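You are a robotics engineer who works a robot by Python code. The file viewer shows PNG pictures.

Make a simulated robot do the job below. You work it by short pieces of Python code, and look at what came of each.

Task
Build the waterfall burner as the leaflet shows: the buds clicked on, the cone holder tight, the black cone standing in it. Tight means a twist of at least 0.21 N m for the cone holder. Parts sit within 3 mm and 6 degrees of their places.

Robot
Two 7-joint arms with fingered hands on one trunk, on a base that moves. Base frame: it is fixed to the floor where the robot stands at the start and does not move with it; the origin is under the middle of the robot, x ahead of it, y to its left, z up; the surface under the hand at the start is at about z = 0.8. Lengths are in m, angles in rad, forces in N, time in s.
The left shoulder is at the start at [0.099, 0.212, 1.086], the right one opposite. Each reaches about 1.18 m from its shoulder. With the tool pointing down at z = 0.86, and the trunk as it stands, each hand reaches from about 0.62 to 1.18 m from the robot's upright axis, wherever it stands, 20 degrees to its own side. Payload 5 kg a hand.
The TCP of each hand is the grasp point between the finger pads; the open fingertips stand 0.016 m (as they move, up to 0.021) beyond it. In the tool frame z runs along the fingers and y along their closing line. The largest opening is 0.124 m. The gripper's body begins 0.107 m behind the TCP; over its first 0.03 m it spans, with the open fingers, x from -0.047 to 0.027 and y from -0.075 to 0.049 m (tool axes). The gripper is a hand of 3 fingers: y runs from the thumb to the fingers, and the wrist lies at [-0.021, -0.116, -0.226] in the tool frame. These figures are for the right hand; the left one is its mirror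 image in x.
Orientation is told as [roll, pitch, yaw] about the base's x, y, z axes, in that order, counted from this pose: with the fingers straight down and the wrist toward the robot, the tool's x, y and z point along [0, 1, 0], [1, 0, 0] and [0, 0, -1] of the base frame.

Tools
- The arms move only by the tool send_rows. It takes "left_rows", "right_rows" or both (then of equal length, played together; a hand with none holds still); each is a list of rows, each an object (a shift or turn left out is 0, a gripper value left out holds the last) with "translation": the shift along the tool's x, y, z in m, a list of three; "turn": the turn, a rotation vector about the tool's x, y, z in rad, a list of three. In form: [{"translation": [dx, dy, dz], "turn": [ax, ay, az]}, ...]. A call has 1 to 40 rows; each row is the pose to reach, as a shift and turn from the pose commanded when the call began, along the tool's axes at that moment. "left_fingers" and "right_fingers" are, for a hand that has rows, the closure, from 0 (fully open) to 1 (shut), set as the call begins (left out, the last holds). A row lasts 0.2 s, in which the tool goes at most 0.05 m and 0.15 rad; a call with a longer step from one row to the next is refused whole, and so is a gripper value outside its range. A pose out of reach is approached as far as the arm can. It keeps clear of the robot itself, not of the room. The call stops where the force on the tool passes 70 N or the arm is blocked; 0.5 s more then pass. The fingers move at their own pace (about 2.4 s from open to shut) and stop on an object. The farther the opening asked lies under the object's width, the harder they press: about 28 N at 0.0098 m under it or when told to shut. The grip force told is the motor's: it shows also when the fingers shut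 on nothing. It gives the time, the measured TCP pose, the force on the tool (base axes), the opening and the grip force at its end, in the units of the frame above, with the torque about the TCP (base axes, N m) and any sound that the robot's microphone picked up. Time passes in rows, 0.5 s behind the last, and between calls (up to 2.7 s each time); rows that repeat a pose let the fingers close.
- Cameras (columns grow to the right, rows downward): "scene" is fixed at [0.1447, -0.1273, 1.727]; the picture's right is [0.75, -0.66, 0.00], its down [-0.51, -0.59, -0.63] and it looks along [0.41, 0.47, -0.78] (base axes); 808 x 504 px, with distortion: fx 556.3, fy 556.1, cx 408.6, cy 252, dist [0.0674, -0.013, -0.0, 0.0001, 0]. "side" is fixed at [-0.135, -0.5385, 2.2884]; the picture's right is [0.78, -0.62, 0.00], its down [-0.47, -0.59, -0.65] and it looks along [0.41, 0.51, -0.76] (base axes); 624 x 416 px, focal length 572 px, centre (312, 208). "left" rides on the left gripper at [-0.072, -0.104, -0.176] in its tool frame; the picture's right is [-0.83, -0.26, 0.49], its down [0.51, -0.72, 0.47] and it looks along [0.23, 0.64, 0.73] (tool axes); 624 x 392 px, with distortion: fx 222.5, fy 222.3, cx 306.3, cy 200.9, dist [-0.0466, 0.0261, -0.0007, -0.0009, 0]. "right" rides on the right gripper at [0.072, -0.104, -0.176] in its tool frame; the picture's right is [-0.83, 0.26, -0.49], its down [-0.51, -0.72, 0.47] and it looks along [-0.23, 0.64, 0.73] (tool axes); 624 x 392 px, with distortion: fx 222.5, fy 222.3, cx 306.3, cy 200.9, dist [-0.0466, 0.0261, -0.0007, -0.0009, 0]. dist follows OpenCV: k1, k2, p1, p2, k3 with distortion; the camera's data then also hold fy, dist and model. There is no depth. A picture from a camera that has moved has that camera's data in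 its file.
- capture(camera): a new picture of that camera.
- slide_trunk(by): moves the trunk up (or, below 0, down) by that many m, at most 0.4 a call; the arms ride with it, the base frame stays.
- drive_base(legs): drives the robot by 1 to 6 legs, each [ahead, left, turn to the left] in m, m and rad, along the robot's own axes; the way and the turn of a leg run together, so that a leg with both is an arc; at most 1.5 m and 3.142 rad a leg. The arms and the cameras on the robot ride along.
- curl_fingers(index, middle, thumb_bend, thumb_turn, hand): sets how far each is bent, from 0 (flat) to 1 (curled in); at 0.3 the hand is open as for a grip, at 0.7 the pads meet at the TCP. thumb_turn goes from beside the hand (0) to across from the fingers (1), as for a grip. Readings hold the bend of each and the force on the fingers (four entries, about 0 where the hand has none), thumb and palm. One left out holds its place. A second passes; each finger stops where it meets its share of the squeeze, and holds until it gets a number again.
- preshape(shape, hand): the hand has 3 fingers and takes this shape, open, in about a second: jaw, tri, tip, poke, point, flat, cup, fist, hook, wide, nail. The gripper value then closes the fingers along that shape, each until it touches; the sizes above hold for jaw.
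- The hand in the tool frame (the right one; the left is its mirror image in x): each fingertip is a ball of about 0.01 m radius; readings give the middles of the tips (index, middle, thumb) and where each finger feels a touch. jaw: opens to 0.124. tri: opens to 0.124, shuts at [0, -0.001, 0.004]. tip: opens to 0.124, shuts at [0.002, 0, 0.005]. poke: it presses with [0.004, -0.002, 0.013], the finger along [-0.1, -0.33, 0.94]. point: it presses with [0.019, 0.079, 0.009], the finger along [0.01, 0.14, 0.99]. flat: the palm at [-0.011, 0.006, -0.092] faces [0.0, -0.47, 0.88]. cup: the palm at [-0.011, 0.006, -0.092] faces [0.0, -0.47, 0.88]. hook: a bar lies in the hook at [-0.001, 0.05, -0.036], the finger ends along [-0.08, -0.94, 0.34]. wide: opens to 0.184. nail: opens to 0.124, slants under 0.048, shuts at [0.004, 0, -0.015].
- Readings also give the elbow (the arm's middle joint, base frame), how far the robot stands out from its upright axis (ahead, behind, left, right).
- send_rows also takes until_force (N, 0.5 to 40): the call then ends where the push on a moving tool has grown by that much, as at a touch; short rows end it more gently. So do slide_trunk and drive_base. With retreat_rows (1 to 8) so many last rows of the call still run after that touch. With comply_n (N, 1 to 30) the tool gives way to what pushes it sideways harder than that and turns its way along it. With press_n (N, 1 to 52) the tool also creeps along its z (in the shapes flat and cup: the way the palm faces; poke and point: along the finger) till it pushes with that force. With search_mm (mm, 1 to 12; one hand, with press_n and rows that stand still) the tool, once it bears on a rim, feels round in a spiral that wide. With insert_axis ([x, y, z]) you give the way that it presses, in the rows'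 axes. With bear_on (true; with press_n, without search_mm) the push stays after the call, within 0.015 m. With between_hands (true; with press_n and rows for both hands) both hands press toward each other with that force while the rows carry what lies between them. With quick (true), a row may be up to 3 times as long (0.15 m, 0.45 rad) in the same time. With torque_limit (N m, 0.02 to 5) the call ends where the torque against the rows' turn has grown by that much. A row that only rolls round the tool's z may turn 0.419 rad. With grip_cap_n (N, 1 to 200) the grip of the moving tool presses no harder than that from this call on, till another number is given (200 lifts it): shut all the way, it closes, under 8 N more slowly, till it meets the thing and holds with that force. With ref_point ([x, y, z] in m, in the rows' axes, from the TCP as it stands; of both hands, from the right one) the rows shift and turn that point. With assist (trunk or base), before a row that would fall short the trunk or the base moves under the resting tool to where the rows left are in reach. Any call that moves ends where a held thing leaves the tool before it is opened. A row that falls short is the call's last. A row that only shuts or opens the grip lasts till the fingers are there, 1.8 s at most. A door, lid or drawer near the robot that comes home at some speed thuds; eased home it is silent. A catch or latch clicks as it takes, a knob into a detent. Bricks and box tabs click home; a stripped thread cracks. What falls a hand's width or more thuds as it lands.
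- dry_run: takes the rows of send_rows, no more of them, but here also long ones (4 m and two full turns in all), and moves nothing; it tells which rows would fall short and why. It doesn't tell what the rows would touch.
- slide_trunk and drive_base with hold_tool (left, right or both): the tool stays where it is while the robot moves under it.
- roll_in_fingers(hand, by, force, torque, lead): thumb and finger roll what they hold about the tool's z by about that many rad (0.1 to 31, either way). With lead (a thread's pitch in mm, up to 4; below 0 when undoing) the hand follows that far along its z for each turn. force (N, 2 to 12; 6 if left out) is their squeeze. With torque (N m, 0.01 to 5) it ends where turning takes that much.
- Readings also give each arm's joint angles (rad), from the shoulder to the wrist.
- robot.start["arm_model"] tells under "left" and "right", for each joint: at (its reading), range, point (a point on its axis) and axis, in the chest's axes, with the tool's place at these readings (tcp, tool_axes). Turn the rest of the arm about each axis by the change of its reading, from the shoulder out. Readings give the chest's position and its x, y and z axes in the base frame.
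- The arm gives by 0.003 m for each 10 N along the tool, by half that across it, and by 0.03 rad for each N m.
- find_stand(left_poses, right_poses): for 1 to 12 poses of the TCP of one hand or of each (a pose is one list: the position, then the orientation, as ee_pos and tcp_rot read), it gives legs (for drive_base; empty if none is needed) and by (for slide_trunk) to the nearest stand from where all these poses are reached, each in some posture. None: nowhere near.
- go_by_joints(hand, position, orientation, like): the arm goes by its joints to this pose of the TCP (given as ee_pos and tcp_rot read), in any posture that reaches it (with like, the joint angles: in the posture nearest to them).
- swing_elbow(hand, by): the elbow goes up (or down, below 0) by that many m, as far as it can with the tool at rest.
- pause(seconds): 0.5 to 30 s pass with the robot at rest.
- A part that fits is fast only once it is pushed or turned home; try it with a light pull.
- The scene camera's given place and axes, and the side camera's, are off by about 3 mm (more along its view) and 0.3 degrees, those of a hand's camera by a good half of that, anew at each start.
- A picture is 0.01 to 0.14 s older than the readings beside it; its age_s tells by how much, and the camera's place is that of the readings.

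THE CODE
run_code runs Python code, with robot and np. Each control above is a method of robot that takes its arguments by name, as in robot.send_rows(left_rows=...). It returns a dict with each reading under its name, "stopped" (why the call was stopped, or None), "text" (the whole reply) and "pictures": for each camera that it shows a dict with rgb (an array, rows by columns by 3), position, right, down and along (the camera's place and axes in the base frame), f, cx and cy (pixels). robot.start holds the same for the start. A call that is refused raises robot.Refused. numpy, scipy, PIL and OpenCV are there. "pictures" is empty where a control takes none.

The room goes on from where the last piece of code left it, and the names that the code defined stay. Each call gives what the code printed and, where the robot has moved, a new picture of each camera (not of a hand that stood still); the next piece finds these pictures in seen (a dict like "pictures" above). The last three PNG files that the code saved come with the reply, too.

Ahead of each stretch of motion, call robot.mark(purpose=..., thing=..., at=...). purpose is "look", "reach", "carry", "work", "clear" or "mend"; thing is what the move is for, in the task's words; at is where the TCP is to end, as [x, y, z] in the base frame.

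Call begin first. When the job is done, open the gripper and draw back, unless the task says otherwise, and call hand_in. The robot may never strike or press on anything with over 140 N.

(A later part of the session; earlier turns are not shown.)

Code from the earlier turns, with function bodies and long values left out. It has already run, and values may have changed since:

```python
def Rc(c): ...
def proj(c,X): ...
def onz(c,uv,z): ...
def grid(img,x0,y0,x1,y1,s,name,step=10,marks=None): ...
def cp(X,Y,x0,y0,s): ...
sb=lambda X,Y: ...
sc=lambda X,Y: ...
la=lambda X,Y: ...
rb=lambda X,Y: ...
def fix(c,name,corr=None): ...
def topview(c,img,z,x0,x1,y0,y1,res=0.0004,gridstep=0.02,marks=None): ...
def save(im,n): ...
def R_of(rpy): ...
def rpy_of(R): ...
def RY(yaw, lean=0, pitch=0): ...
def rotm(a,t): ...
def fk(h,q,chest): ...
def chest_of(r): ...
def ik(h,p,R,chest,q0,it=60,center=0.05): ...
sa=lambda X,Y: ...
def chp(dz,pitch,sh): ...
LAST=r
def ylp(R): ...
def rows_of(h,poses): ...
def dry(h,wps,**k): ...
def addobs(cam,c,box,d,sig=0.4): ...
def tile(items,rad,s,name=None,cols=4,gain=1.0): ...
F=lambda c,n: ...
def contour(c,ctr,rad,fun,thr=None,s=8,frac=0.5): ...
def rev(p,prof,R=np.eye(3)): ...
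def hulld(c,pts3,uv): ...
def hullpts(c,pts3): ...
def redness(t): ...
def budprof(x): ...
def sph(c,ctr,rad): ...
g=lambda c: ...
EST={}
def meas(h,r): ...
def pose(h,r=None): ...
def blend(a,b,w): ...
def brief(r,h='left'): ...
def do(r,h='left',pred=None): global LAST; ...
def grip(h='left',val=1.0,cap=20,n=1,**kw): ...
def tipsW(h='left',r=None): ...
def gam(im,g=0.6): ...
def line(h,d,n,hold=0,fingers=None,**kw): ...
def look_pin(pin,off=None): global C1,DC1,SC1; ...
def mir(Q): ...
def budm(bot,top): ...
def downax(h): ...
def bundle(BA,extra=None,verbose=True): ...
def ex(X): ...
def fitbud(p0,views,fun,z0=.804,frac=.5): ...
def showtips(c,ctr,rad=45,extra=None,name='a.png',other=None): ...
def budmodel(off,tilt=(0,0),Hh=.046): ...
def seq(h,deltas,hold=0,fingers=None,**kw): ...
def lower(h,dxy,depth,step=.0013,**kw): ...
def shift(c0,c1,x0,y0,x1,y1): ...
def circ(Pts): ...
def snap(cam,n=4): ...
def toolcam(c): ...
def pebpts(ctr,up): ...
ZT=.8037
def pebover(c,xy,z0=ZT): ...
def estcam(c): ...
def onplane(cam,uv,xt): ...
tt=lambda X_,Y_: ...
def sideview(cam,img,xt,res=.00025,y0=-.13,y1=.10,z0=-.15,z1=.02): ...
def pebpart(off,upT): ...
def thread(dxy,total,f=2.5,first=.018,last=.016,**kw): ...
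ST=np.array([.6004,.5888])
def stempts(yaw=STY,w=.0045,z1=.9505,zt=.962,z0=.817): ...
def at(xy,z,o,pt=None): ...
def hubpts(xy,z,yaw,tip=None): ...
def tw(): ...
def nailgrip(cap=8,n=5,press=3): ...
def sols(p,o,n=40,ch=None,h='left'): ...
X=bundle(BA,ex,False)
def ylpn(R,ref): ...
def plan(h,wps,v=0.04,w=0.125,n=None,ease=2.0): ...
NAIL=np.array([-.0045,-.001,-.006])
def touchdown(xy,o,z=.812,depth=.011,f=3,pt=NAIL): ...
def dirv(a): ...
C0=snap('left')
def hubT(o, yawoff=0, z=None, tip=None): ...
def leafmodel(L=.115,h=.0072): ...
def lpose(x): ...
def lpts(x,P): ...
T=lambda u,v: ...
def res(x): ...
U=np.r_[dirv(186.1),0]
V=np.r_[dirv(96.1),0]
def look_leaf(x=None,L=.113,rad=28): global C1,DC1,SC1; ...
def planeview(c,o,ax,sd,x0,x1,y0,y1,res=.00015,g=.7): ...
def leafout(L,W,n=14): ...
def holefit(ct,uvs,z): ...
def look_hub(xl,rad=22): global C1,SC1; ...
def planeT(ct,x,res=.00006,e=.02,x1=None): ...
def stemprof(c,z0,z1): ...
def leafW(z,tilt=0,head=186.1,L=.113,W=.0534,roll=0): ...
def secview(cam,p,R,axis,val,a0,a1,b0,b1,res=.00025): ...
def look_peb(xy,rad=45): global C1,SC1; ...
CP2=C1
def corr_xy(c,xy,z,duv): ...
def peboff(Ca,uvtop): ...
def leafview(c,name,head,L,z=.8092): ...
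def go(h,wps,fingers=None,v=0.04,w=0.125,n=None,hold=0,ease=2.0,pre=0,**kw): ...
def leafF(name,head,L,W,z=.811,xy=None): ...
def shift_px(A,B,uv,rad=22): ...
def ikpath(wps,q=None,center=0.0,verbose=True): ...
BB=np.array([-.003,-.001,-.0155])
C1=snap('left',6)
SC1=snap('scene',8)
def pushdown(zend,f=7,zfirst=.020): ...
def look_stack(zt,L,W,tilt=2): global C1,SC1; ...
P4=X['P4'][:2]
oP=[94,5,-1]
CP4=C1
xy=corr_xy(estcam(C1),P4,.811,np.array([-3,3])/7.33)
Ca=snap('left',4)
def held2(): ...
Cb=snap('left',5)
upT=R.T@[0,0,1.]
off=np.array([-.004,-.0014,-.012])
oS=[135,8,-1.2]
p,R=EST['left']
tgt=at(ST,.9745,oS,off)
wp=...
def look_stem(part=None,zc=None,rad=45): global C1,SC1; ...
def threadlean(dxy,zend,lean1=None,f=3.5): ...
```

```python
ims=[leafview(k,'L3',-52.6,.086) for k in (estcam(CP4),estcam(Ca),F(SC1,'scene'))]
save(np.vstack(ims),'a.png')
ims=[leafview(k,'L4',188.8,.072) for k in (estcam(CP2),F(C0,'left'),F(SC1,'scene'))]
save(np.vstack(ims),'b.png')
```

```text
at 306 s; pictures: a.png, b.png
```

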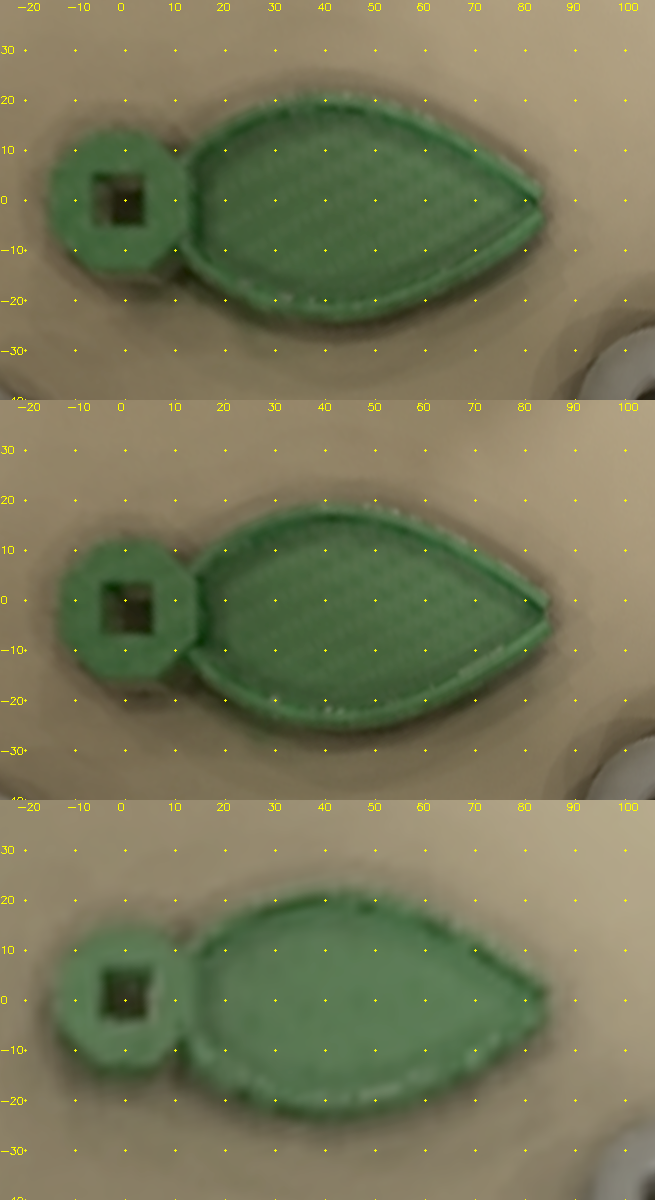

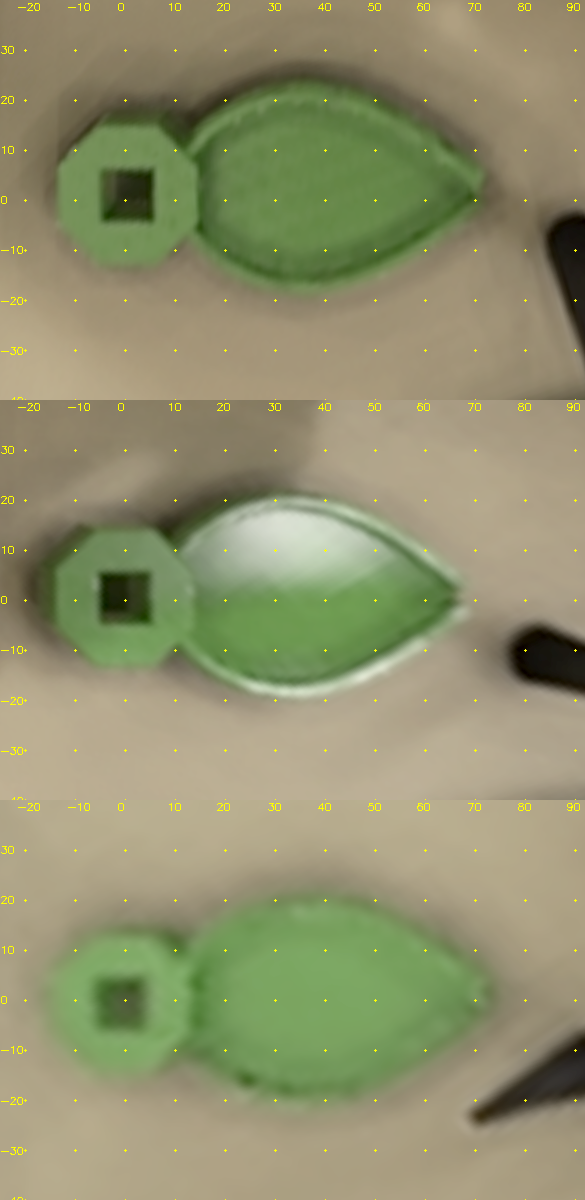

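```python
p,R=EST['left']
g3=X['L3'][:2]+dirv(-53)*.029; o2=[217,0,-1]
robot.mark(purpose='clear',thing='third pebble',at=(p+[0,0,.112]).round(4).tolist())
r=go('left',[(p+[0,0,.045],[135.2,19.1,-1])],fingers=0.625,v=.022,pre=2)
robot.mark(purpose='reach',thing='third leaf',at=at(g3,ZT,o2,NAIL).round(4).tolist())
wp=[(p+[0,0,.112],[135.2,19.1,-1]),(np.array([.605,.555,.998]),[140,15,-1]),(np.array([.625,.33,.975]),[180,5,-1]),(np.array([.585,.10,.90]),[213,0,-1]),(at(g3,.848,o2,NAIL)+[0,.004,0],o2),(at(g3,.824,o2,NAIL),o2)]
ikpath([('a',p_,o_) for p_,o_ in wp])
r=go('left',wp,hold=1,ease=1.7)
def look_leafT(LW,g,rad=55):
    global C1,SC1
    C1=snap('left',5); SC1=snap('scene',6); cl=estcam(C1)
    save(gam(tile([(cl,np.r_[g,.81],LW,rad),(F(SC1,'scene'),np.r_[g,.81],LW,rad*.7)],rad,330/rad,None,cols=2),.7),'a.png')
LW3=leafF('L3',-53,.085,.044); look_leafT(LW3,g3)
```

```text
t 308.7 stopped: None | left [0.5996 0.5912 0.902 ] [135.14  19.25  -1.09] F [-0.9, 0.2, 0.8] T [-0.01, 0.01, 0.04] w 0.046 g 0.1
   tips [[-0.0033, 0.0324, -0.0139], [0.0126, -0.0042, -0.0575], [-0.0037, -0.0342, -0.0158]] ff [0.1, 0.0, 0.0, 0.0, 0.1, 0.0] bend [0.65, 0.93, 0.45, 1.0] q [1.834, 1.084, -2.119, 1.66, -2.0, 1.669, 0.009] elb [0.284, 0.6199, 1.3307]
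a err 0.0000 margin 0.24 [ 1.93  1.13 -2.09  1.72 -1.98  1.77 -0.04] elbow [0.26 0.63 1.36]
a err 0.0000 margin 0.15 [ 1.95  1.08 -2.05  1.69 -1.83  1.86 -0.  ] elbow [0.28 0.62 1.36]
a err 0.0000 margin 0.09 [ 1.79  0.78 -1.85  1.46 -1.21  1.84  0.7 ] elbow [0.39 0.53 1.33]
a err 0.0000 margin 0.20 [ 1.63  0.64 -1.78  1.56 -1.04  1.35  1.35] elbow [0.43 0.47 1.27]
a err 0.0000 margin 0.67 [ 1.56  0.56 -1.8   1.52 -1.08  1.23  1.41] elbow [0.44 0.44 1.23]
a err 0.0000 margin 0.76 [ 1.53  0.54 -1.8   1.48 -1.08  1.21  1.39] elbow [0.44 0.43 1.22]
t 313.2 stopped: None | left [0.572  0.0466 0.8169] [-142.9     0.23   -1.32] F [-0.7, -0.1, -0.1] T [0.01, 0.0, 0.01] w 0.046 g 0.1
   tips [[-0.0033, 0.0324, -0.0139], [0.0126, -0.0042, -0.0575], [-0.0037, -0.0342, -0.0158]] ff [0.1, 0.0, 0.0, 0.0, 0.0, 0.1] bend [0.64, 0.93, 0.45, 1.0] q [1.564, 0.534, -1.85, 1.485, -1.047, 1.185, 1.377] elb [0.4452, 0.4272, 1.2284]
at 313 s; pictures: scene, left, side, a.png
```

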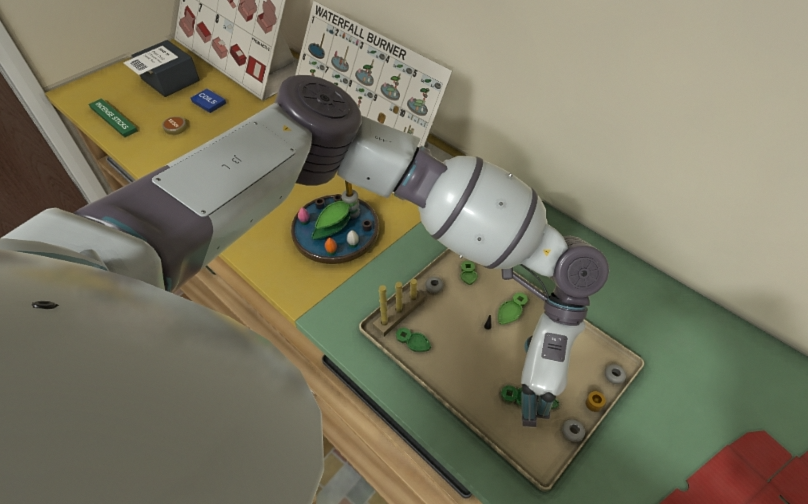

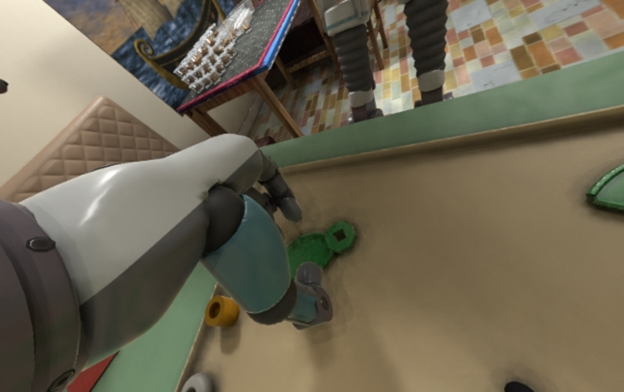

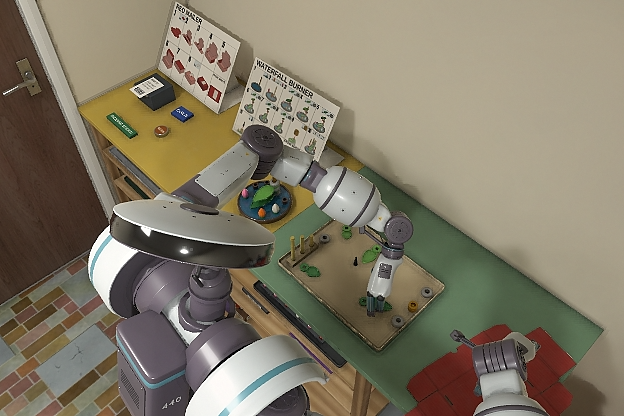

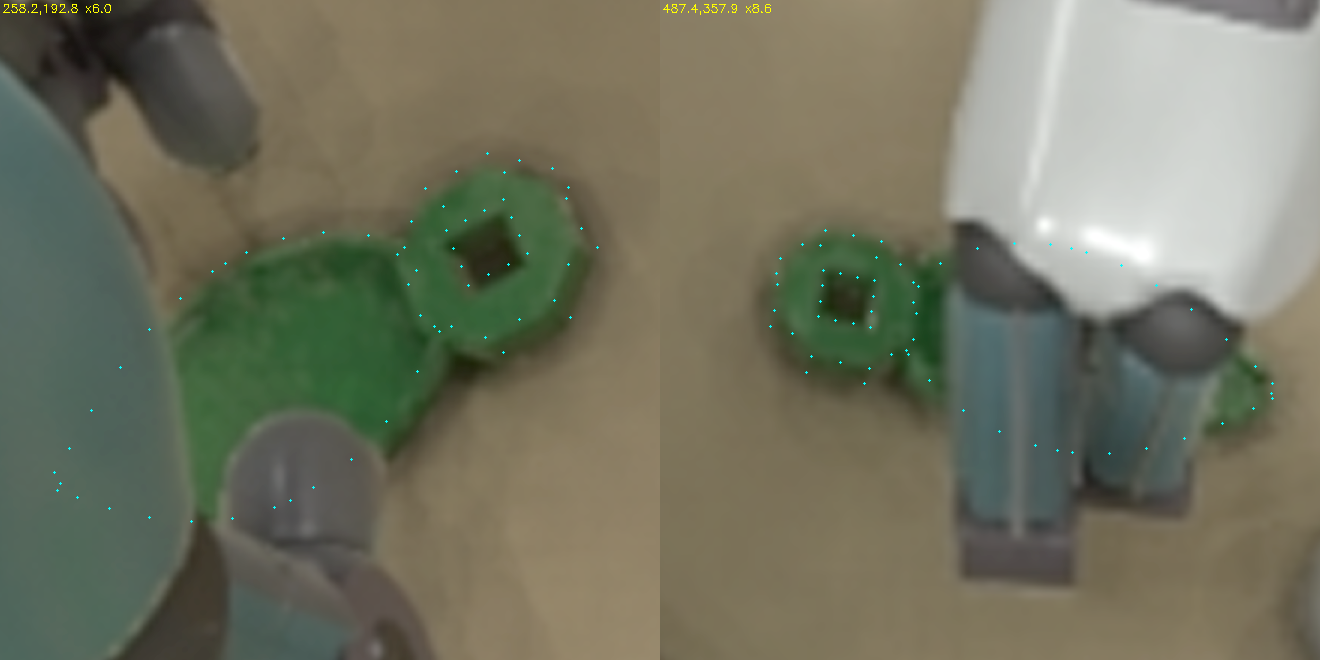

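```python
hub3=corr_xy(estcam(C1),X['L3'][:2],.811,np.array([487-487,251-242])/6.); d=hub3-X['L3'][:2]; print(d)
r=touchdown(g3+d,o2,z=.810,depth=.010)
r=nailgrip(cap=7,n=6,press=5)
Ca=snap('left',5)
if held2():
    robot.mark(purpose='carry',thing='third leaf',at=[.567,.586,.945])
    r=seq('left',[[0,0,d_] for d_ in (.001,.0025,.0045,.007,.010,.014,.017)],hold=1); tw()
Cb=snap('left',6); o_=np.array([-.028,0,-.01])
pa,Ra=Ca['est']; LT=(leafF('L3',-53,.085,.044,xy=hub3)-pa)@Ra
save(gam(tile([(toolcam(Ca),o_,LT,36),(toolcam(Cb),o_,None,36)],36,9,None,cols=2),.6),'a.png')
print(shift_px(Ca,Cb,proj(toolcam(Ca),[-.033,0,-.011]),18))
```

```text
[0.0014 0.0004]
t 315.7 stopped: stopped in row 9 (left hand): the force on the tool changed by as much as was asked; the commanded pose now lies on the row's line, as far along as the tool got | left [0.5749 0.0469 0.7993] [-142.9     0.11   -1.32] F [-1.2, 0.0, 0.6] T [-0.02, -0.03, -0.01] w 0.046 g 0.1
   tips [[-0.0028, 0.0326, -0.0144], [0.0126, -0.0042, -0.0575], [-0.0031, -0.0339, -0.017]] ff [0.4, 0.0, 0.0, 0.1, 0.0, 0.0] bend [0.65, 0.93, 0.45, 1.0] q [1.539, 0.522, -1.852, 1.45, -1.052, 1.182, 1.351] elb [0.4468, 0.4204, 1.2176]
   >> left_touch: [[-0.0076, 0.028, -0.0047], -, -]
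   >> stopped in row 9 (left hand): the force on the tool changed by as much as was asked; the commanded pose now lies on the row's line, as far along as the tool got
   touch world [[0.5481, 0.0361, 0.8047], None, None] tips z [0.8145 0.8155]
t 318.1 stopped: None | left [0.5743 0.0472 0.7987] [-142.84    0.11   -1.15] F [1.1, 0.7, 5.4] T [0.02, 0.0, 0.03] w 0.0373 g 6.6
   tips [[-0.0046, 0.0286, -0.0153], [0.013, -0.0034, -0.0717], [-0.0028, -0.0297, -0.0167]] ff [7.8, 0.0, 0.0, 0.0, 7.5, 0.0] bend [0.7, 1.0, 0.5, 1.0] q [1.539, 0.522, -1.852, 1.447, -1.052, 1.18, 1.351] elb [0.4468, 0.4204, 1.2176]
   >> left_mean force: [0.4, 0.19, 5.04]
   >> left_touch: [[-0.0007, 0.0215, -0.009], -, [0.0001, -0.0218, -0.0067]]
   touch world [[0.5569, 0.0349, 0.8081], None, [0.5918, 0.0604, 0.805]] tips z [0.8146 0.8148]
t 319.7 stopped: None | left [0.5737 0.0478 0.814 ] [-142.96    0.11   -1.15] F [-1.0, -0.9, -0.2] T [0.0, 0.0, -0.01] w 0.0367 g 7.2
   tips [[-0.0046, 0.0286, -0.0153], [0.013, -0.0034, -0.0717], [-0.0025, -0.0297, -0.0157]] ff [5.4, 0.0, 0.0, 0.0, 5.4, 0.1] bend [0.7, 1.0, 0.5, 1.0] q [1.557, 0.532, -1.847, 1.475, -1.051, 1.187, 1.368] elb [0.4426, 0.4241, 1.2241]
   >> left_touch: [[-0.0003, 0.0224, -0.008], -, [0.0011, -0.0224, -0.0073]]
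   touch world [[0.5561, 0.0343, 0.8233], None, [0.5927, 0.0602, 0.8217]] tips z [0.8307 0.83  ]
(array([0.67, 0.88], dtype=float32), 0.991)
at 320 s; pictures: scene, left, side, a.png
```

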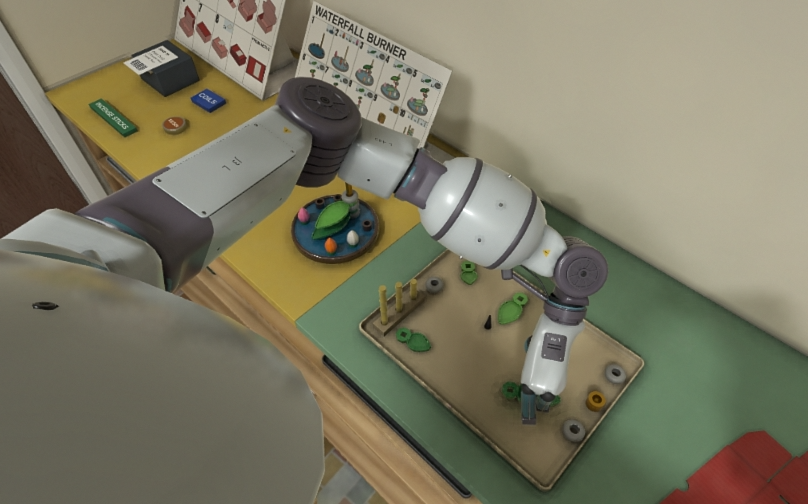

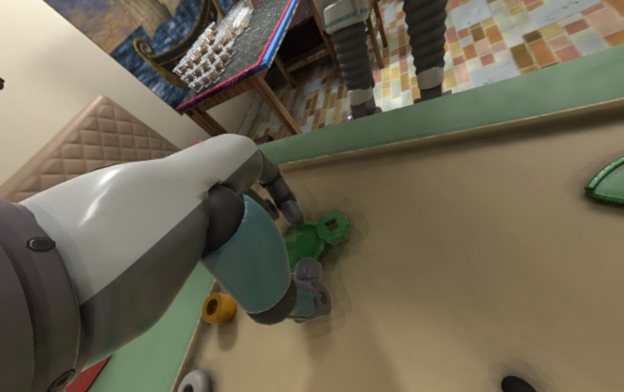

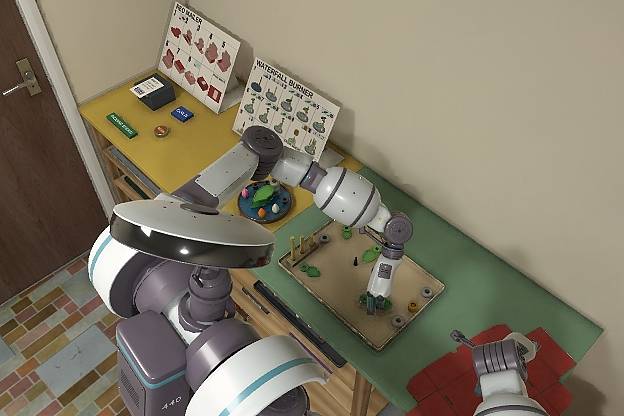

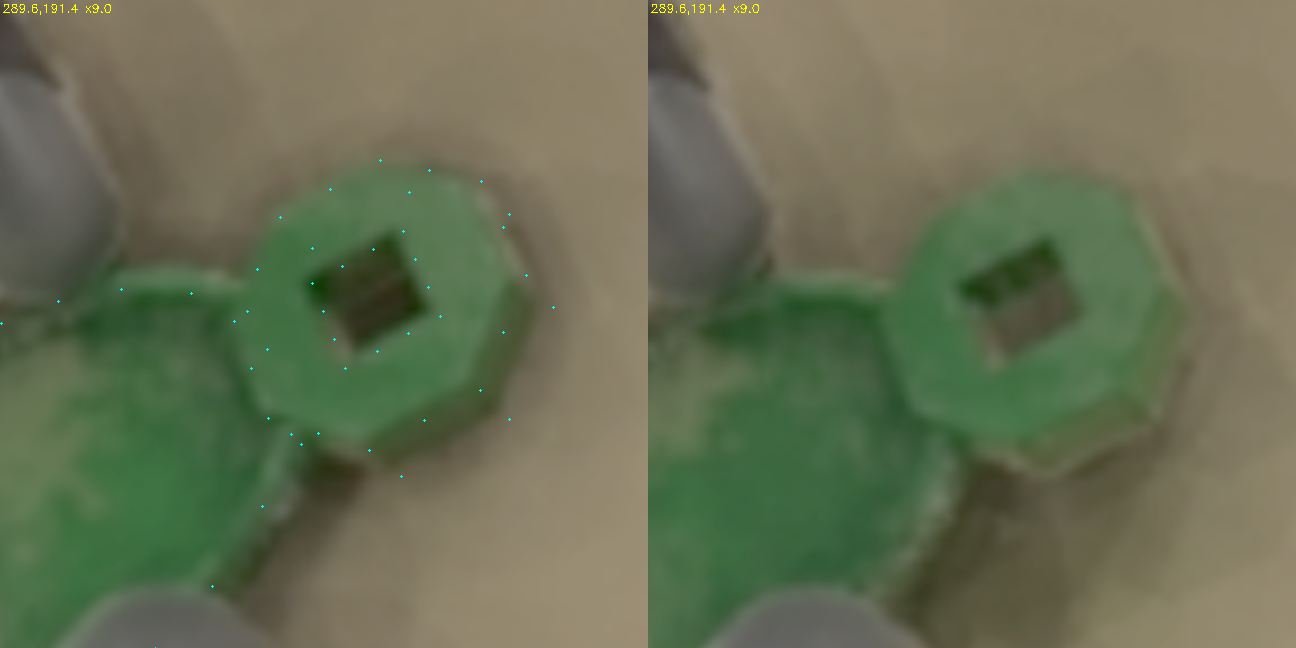

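```python
uv=(np.array([(955,290),(1052,236),(1085,312),(997,367)])-[648,0])/9+[289.6,191.4]
hc,ha=holefit(toolcam(Cb),uv,-.0097)
ya=-0.5
xl=[hc[0],hc[1],hc[2],0,0,ya]; off=hc+[0,0,.0073]
o1=[96.1+ya,0,-1.1]; p,R=EST['left']
tgt=at(ST+V[:2]*.0005,.9665,o1,off); print(tgt)
wp=[(p+[0,0,.05],[217,0,-1.1]),(np.array([.605,.17,.93]),[195,0,-1.1]),(np.array([.62,.38,.98]),[140,0,-1.1]),(np.array([.58,.53,.985]),[101,0,-1.1]),(tgt+[0,-.004,.008],o1),(tgt,o1)]
r=go('left',wp,v=.03,w=.105,ease=3,hold=1); tw()
look_hub(xl)
```

```text
hole [-0.0334 -0.0003 -0.0097] yaw -2.2 side [0.0107 0.0101 0.0098 0.0098]
[0.567  0.5864 0.9641]
t 325.6 stopped: None | left [0.5694 0.5883 0.9624] [95.4  -0.   -0.97] F [0.6, -0.1, -0.2] T [0.0, 0.03, -0.02] w 0.0366 g 7.1
   tips [[-0.0046, 0.0286, -0.0153], [0.013, -0.0034, -0.0717], [-0.0025, -0.0297, -0.0157]] ff [5.2, 0.1, 0.1, 0.0, 5.3, 0.1] bend [0.7, 1.0, 0.5, 1.0] q [2.023, 1.274, -2.168, 1.864, -2.131, 1.618, -0.799] elb [0.2017, 0.6629, 1.363]
   >> left_touch: [[0.0003, 0.0204, -0.008], -, [0.0011, -0.0222, -0.0083]]
   touch world [[0.5672, 0.6084, 0.9707], None, [0.5704, 0.566, 0.9703]] tips z [0.9782 0.9776]
hole bottom u,v,z -0.0025 0.002 0.9648
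at 326 s; pictures: scene, left, side, a.png
```

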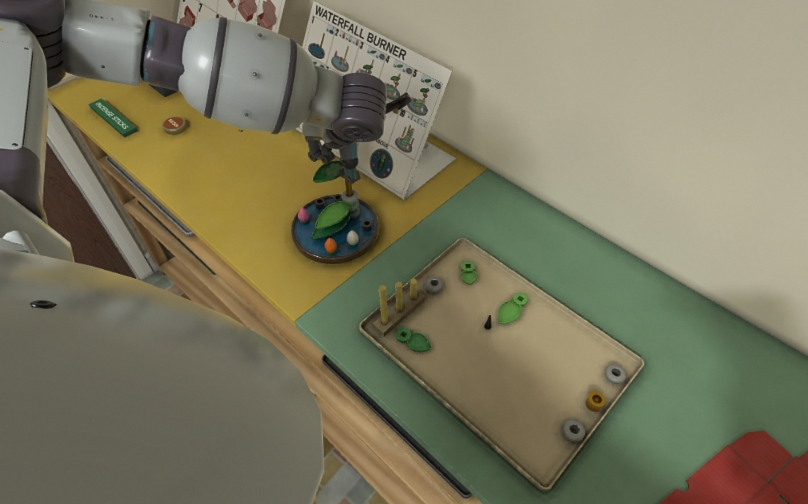

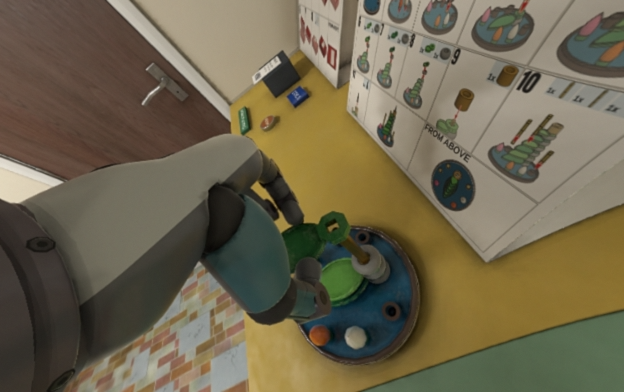

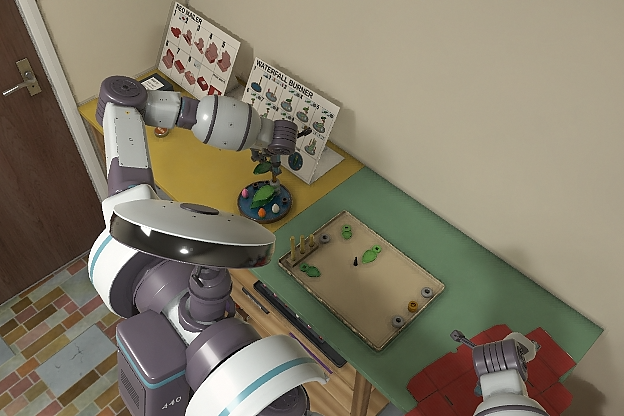

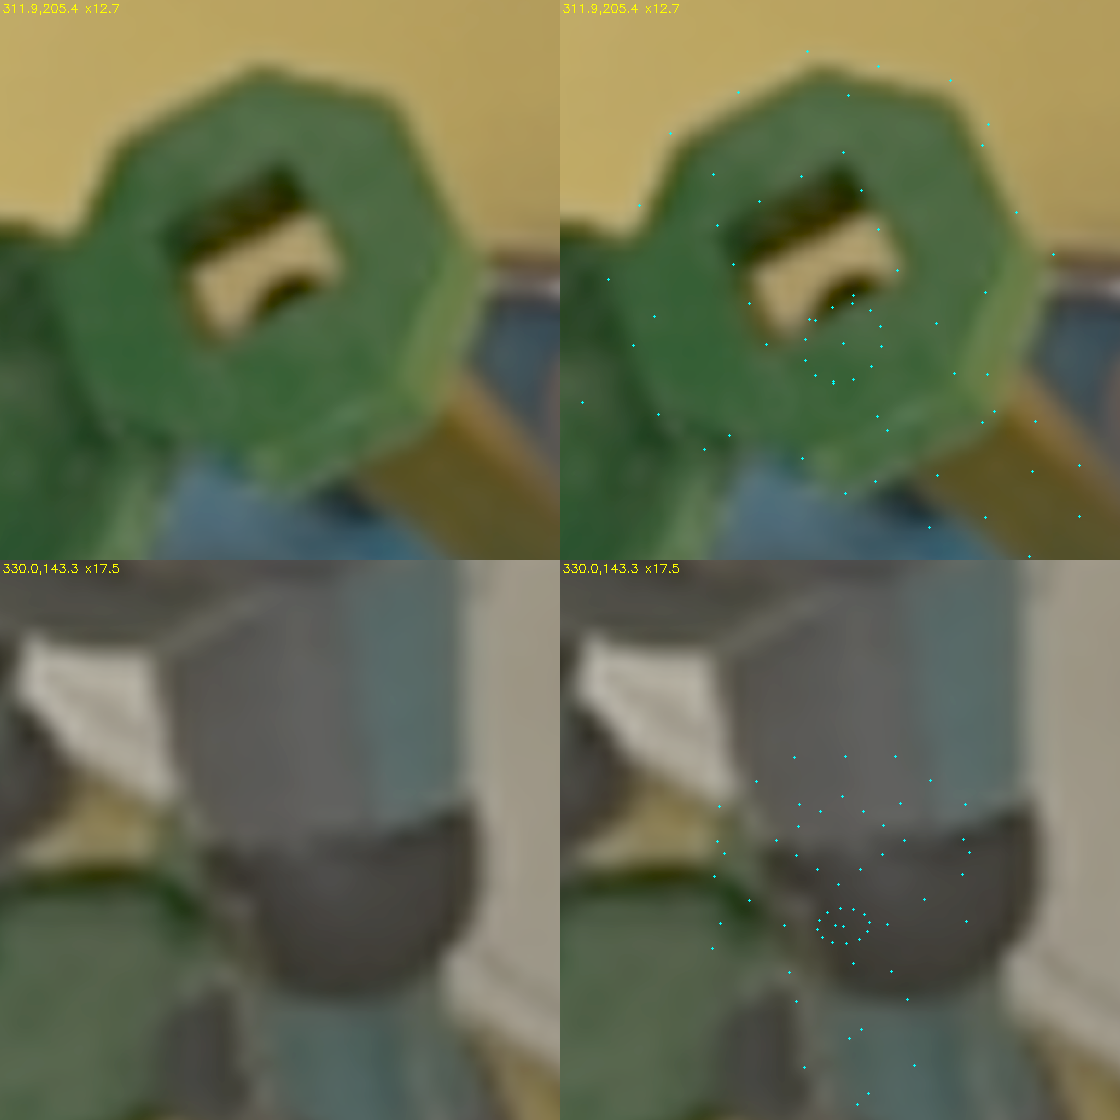

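```python
d=-V*.0003+U*.0011
r=seq('left',[d-[0,0,z] for z in (.0005,.002,.004,.006,.008,.0092,.010)],until_force=3)
look_hub(xl,rad=18)
```

```text
t 327.5 stopped: None | left [0.5665 0.5869 0.952 ] [95.45  0.17 -1.15] F [-0.5, 1.1, -0.4] T [0.0, 0.0, 0.01] w 0.0366 g 6.8
   tips [[-0.0046, 0.0286, -0.0153], [0.013, -0.0034, -0.0717], [-0.0025, -0.0297, -0.0157]] ff [5.4, 0.1, 0.0, 0.0, 5.3, 0.0] bend [0.7, 1.0, 0.5, 1.0] q [2.005, 1.267, -2.171, 1.861, -2.14, 1.604, -0.782] elb [0.202, 0.6606, 1.3601]
   >> left_touch: [[-0.0001, 0.0215, -0.0076], -, [0.0012, -0.0212, -0.0069]]
hole bottom u,v,z -0.0005 0.0014 0.9546
at 328 s; pictures: scene, left, side, a.png
```

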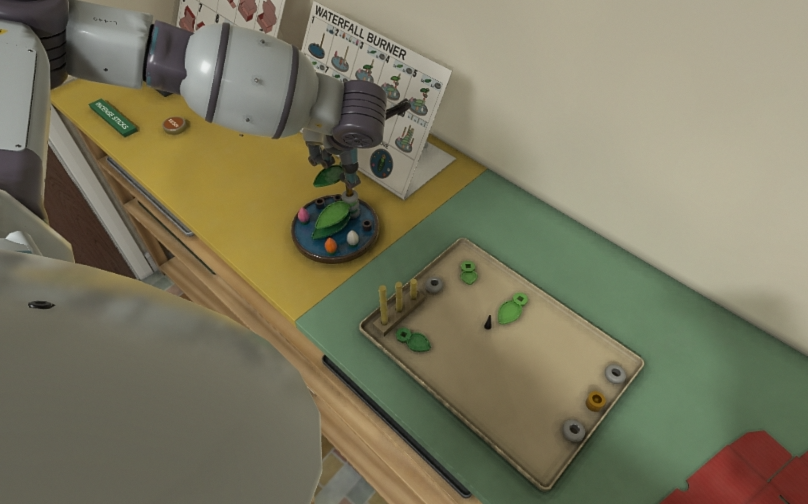

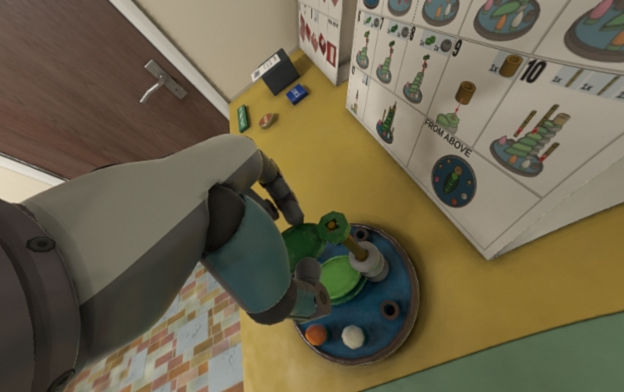

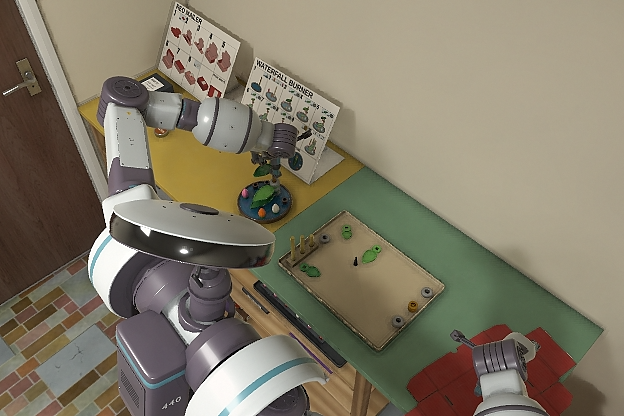

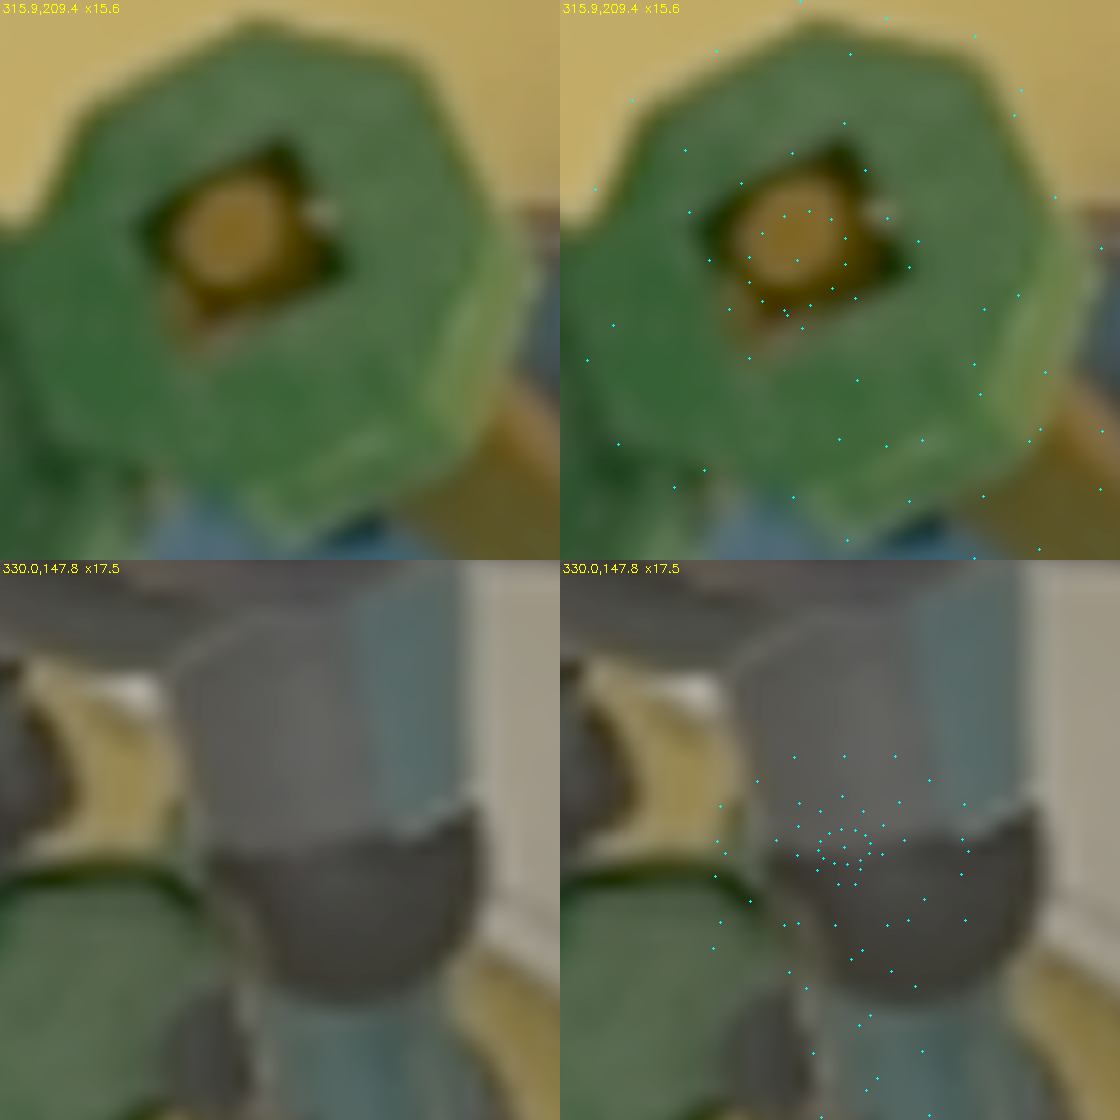

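```python
d=V*.0011
r=seq('left',[d*.7-[0,0,.0003],d-[0,0,.0008],d-[0,0,.0014]]+[d-[0,0,.0014+z] for z in np.arange(1,10)*.00086],until_force=3)
look_hub(xl,rad=20)
```

```text
t 330.4 stopped: None | left [0.5676 0.5861 0.944 ] [95.45  0.06 -1.15] F [-0.7, -0.8, -0.1] T [-0.02, 0.01, 0.0] w 0.0366 g 7.3
   tips [[-0.0046, 0.0286, -0.0153], [0.013, -0.0034, -0.0717], [-0.0025, -0.0297, -0.0157]] ff [5.3, 0.0, 0.0, 0.0, 5.3, 0.0] bend [0.7, 1.0, 0.5, 1.0] q [1.988, 1.26, -2.171, 1.85, -2.145, 1.59, -0.775] elb [0.2066, 0.657, 1.357]
   >> left_touch: [[-0.0008, 0.0225, -0.0083], -, [0.0013, -0.0227, -0.0071]]
hole bottom u,v,z -0.0005 0.0001 0.9464
at 330 s; pictures: scene, left, side, a.png
```

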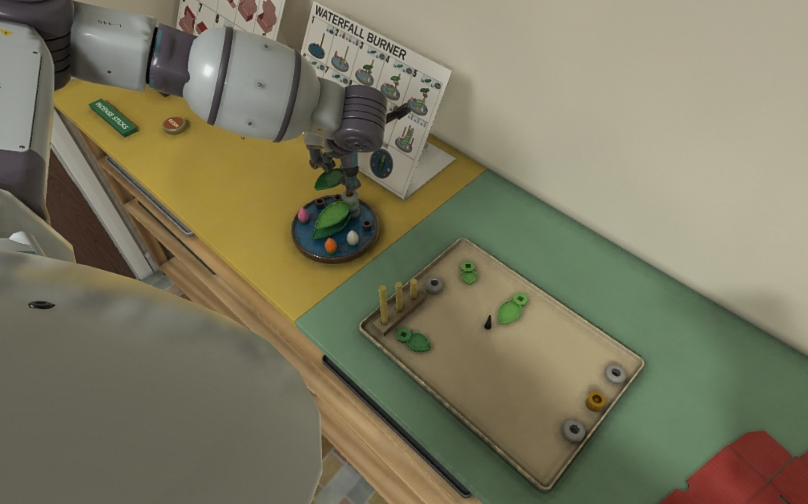

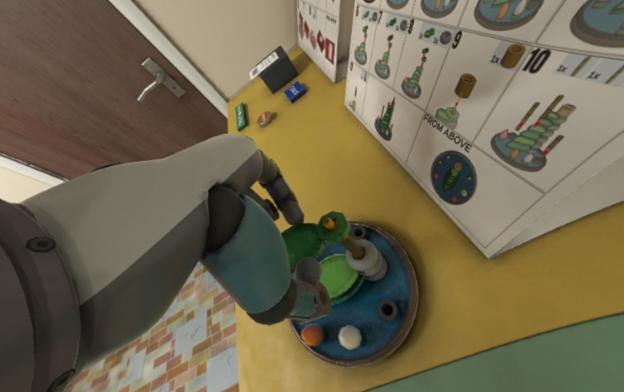

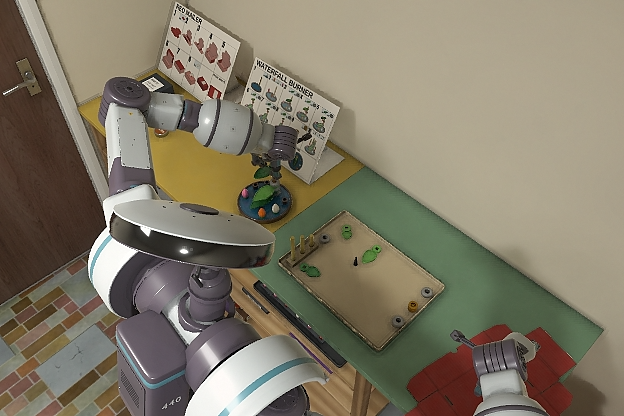

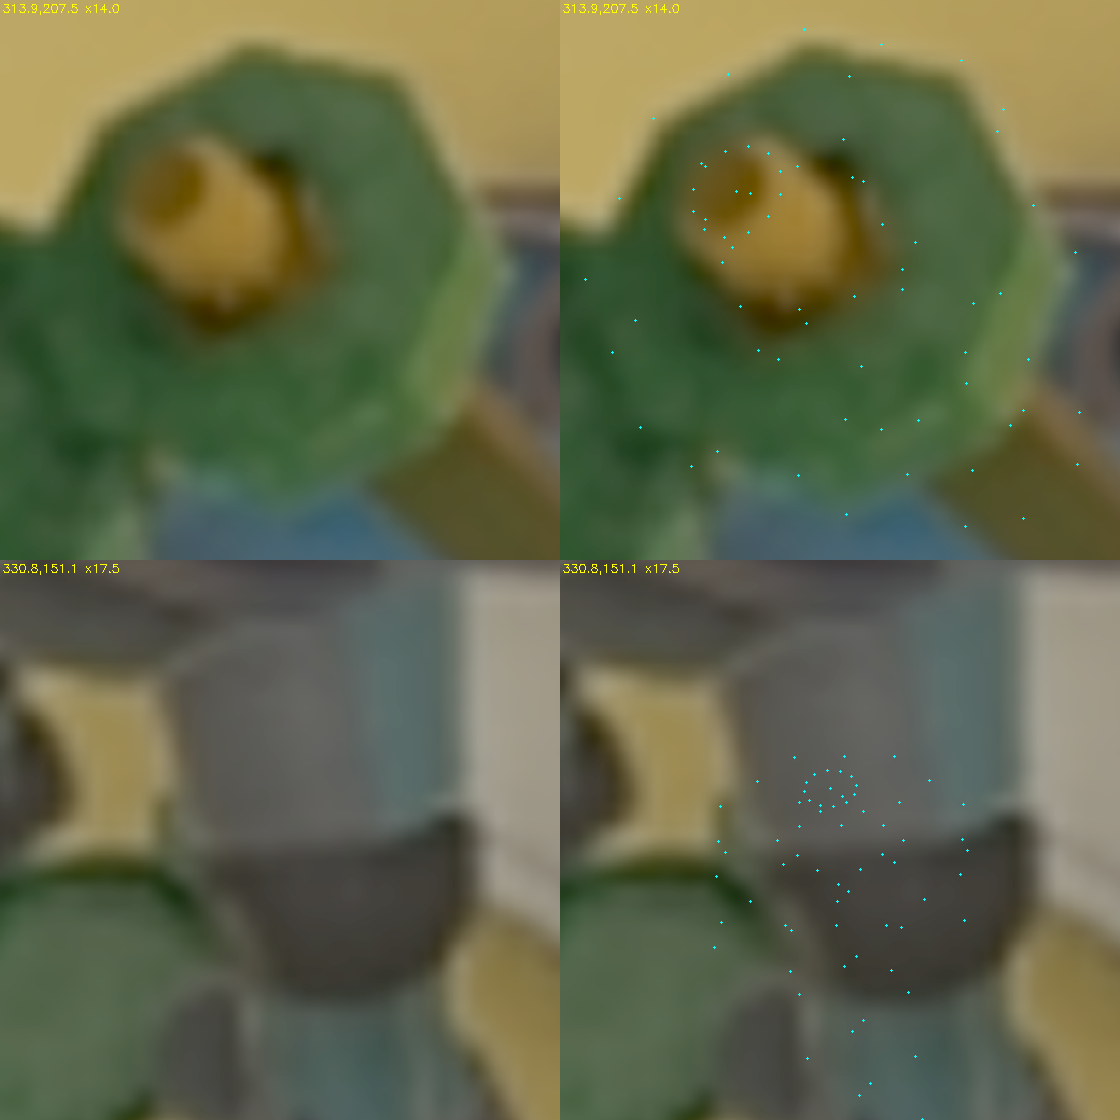

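```python
def release_push(ztop_seat,lean=18,c_open=0.60,thing='leaf',zb=.9725):
    p,R=EST['left']; o=ylpn(R,96); o3=[96.1,lean,-1]
    robot.mark(purpose='work',thing=thing,at=at(ST-U[:2]*.0005,ztop_seat+.011,o3,BB).round(4).tolist())
    r=go('left',[(p+[0,0,.013],[o[0],2,-1])],fingers=c_open,v=.007,pre=2,ease=1)
    r=go('left',[(at(ST+U[:2]*.014,.976,o3,BB),[96.1,lean*.75,-1]),(at(ST-U[:2]*.0005,zb,o3,BB),o3)],fingers=0.905,v=.009,w=.07,ease=1.5,hold=1)
    p,R=EST['left']; print('BB - stem',(p+R@BB)-np.r_[ST,0])
release_push(.884,thing='third leaf')
C1=snap('left',6); SC1=snap('scene',8); cl=estcam(C1); cs=F(SC1,'scene')
zt=.952; LW=np.vstack([leafW(zt,8,L=.085,W=.044),stempts()])
save(gam(tile([(cl,np.r_[ST,zt],LW,32),(cl,np.r_[ST,zt],None,32),(cs,np.r_[ST,zt]+U*.03,LW,36)],32,8,None,cols=3),.7),'a.png')
```

```text
t 332.6 stopped: None | left [0.5687 0.5875 0.9569] [95.48  1.89 -1.09] F [0.1, 0.8, 0.3] T [0.02, 0.0, 0.0] w 0.0492 g 0.1
   tips [[-0.0029, 0.0344, -0.0123], [0.0128, -0.0054, -0.057], [-0.0029, -0.0365, -0.0154]] ff [0.0, 0.0, 0.1, 0.0, 0.0, 0.0] bend [0.63, 0.93, 0.43, 1.0] q [2.004, 1.285, -2.159, 1.878, -2.164, 1.599, -0.768] elb [0.1963, 0.6625, 1.3581]
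t 334.7 stopped: None | left [0.6016 0.5909 0.9574] [95.94 18.05 -0.84] F [-0.1, 0.8, 0.6] T [0.02, 0.02, -0.01] w 0.0128 g 0.1
   tips [[-0.0046, 0.0145, -0.0155], [0.0135, -0.0042, -0.0574], [-0.0042, -0.0175, -0.0162]] ff [0.0, 0.0, 0.1, 0.0, 0.0, 0.0] bend [0.74, 0.93, 0.5, 1.0] q [1.958, 1.325, -2.142, 1.929, -2.37, 1.47, -0.553] elb [0.1777, 0.6708, 1.346]
BB - stem [-0.0001  0.0004  0.9728]
at 335 s; pictures: scene, left, side, a.png
```

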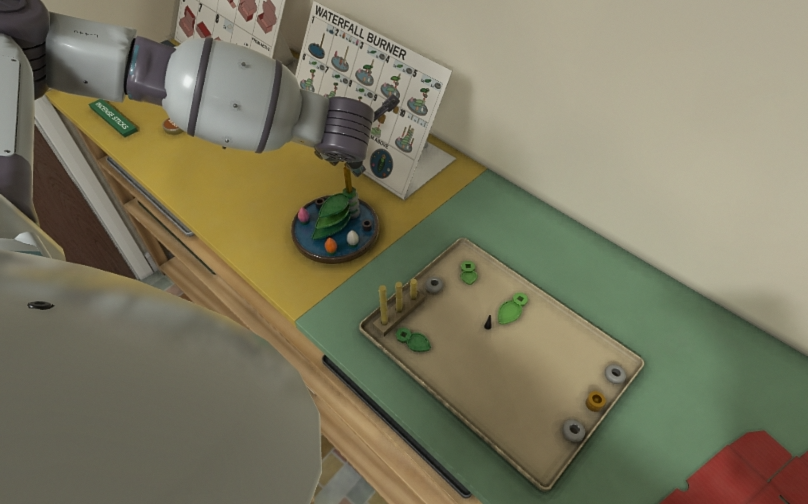

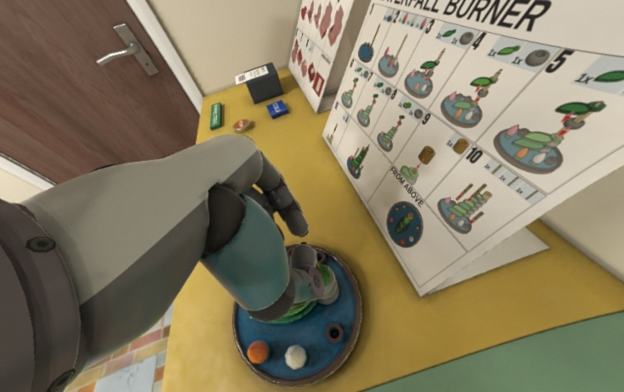

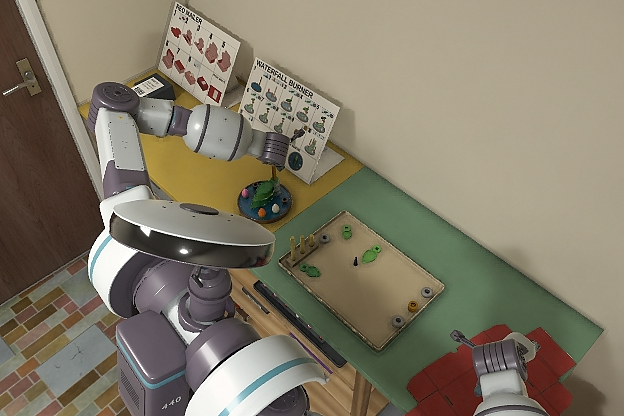

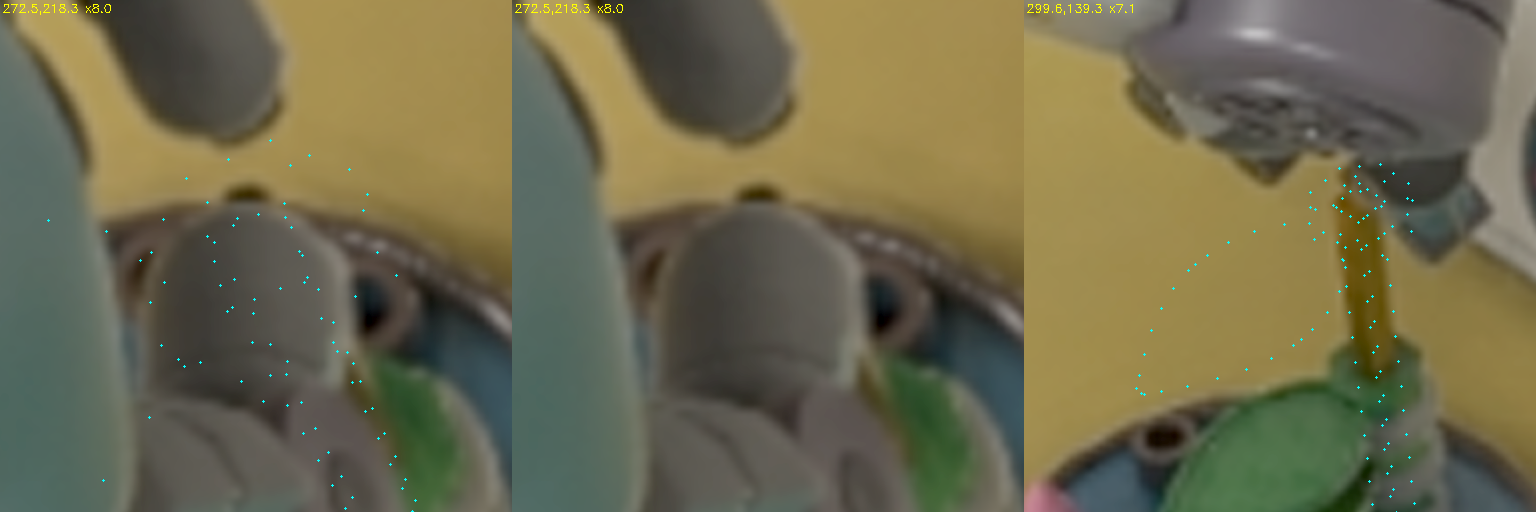

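```python
SC1=snap('scene',14); DC1=snap('side',14); cs=F(SC1,'scene'); cd=F(DC1,'side')
LW=leafW(.884,4,L=.085,W=.044)
ctr=np.r_[ST,.87]+U*.03
save(gam(tile([(cs,ctr,LW,36),(cs,ctr,None,36),(cd,ctr,None,28)],36,8,None,cols=3),.7),'a.png')
print(onz(cs,np.array([1378-1024,366])/7.111+[299.6,139.3],.884)-np.r_[ST,0])
```

```text
[0.0019 0.0025 0.884 ]
at 335 s; pictures: a.png
```

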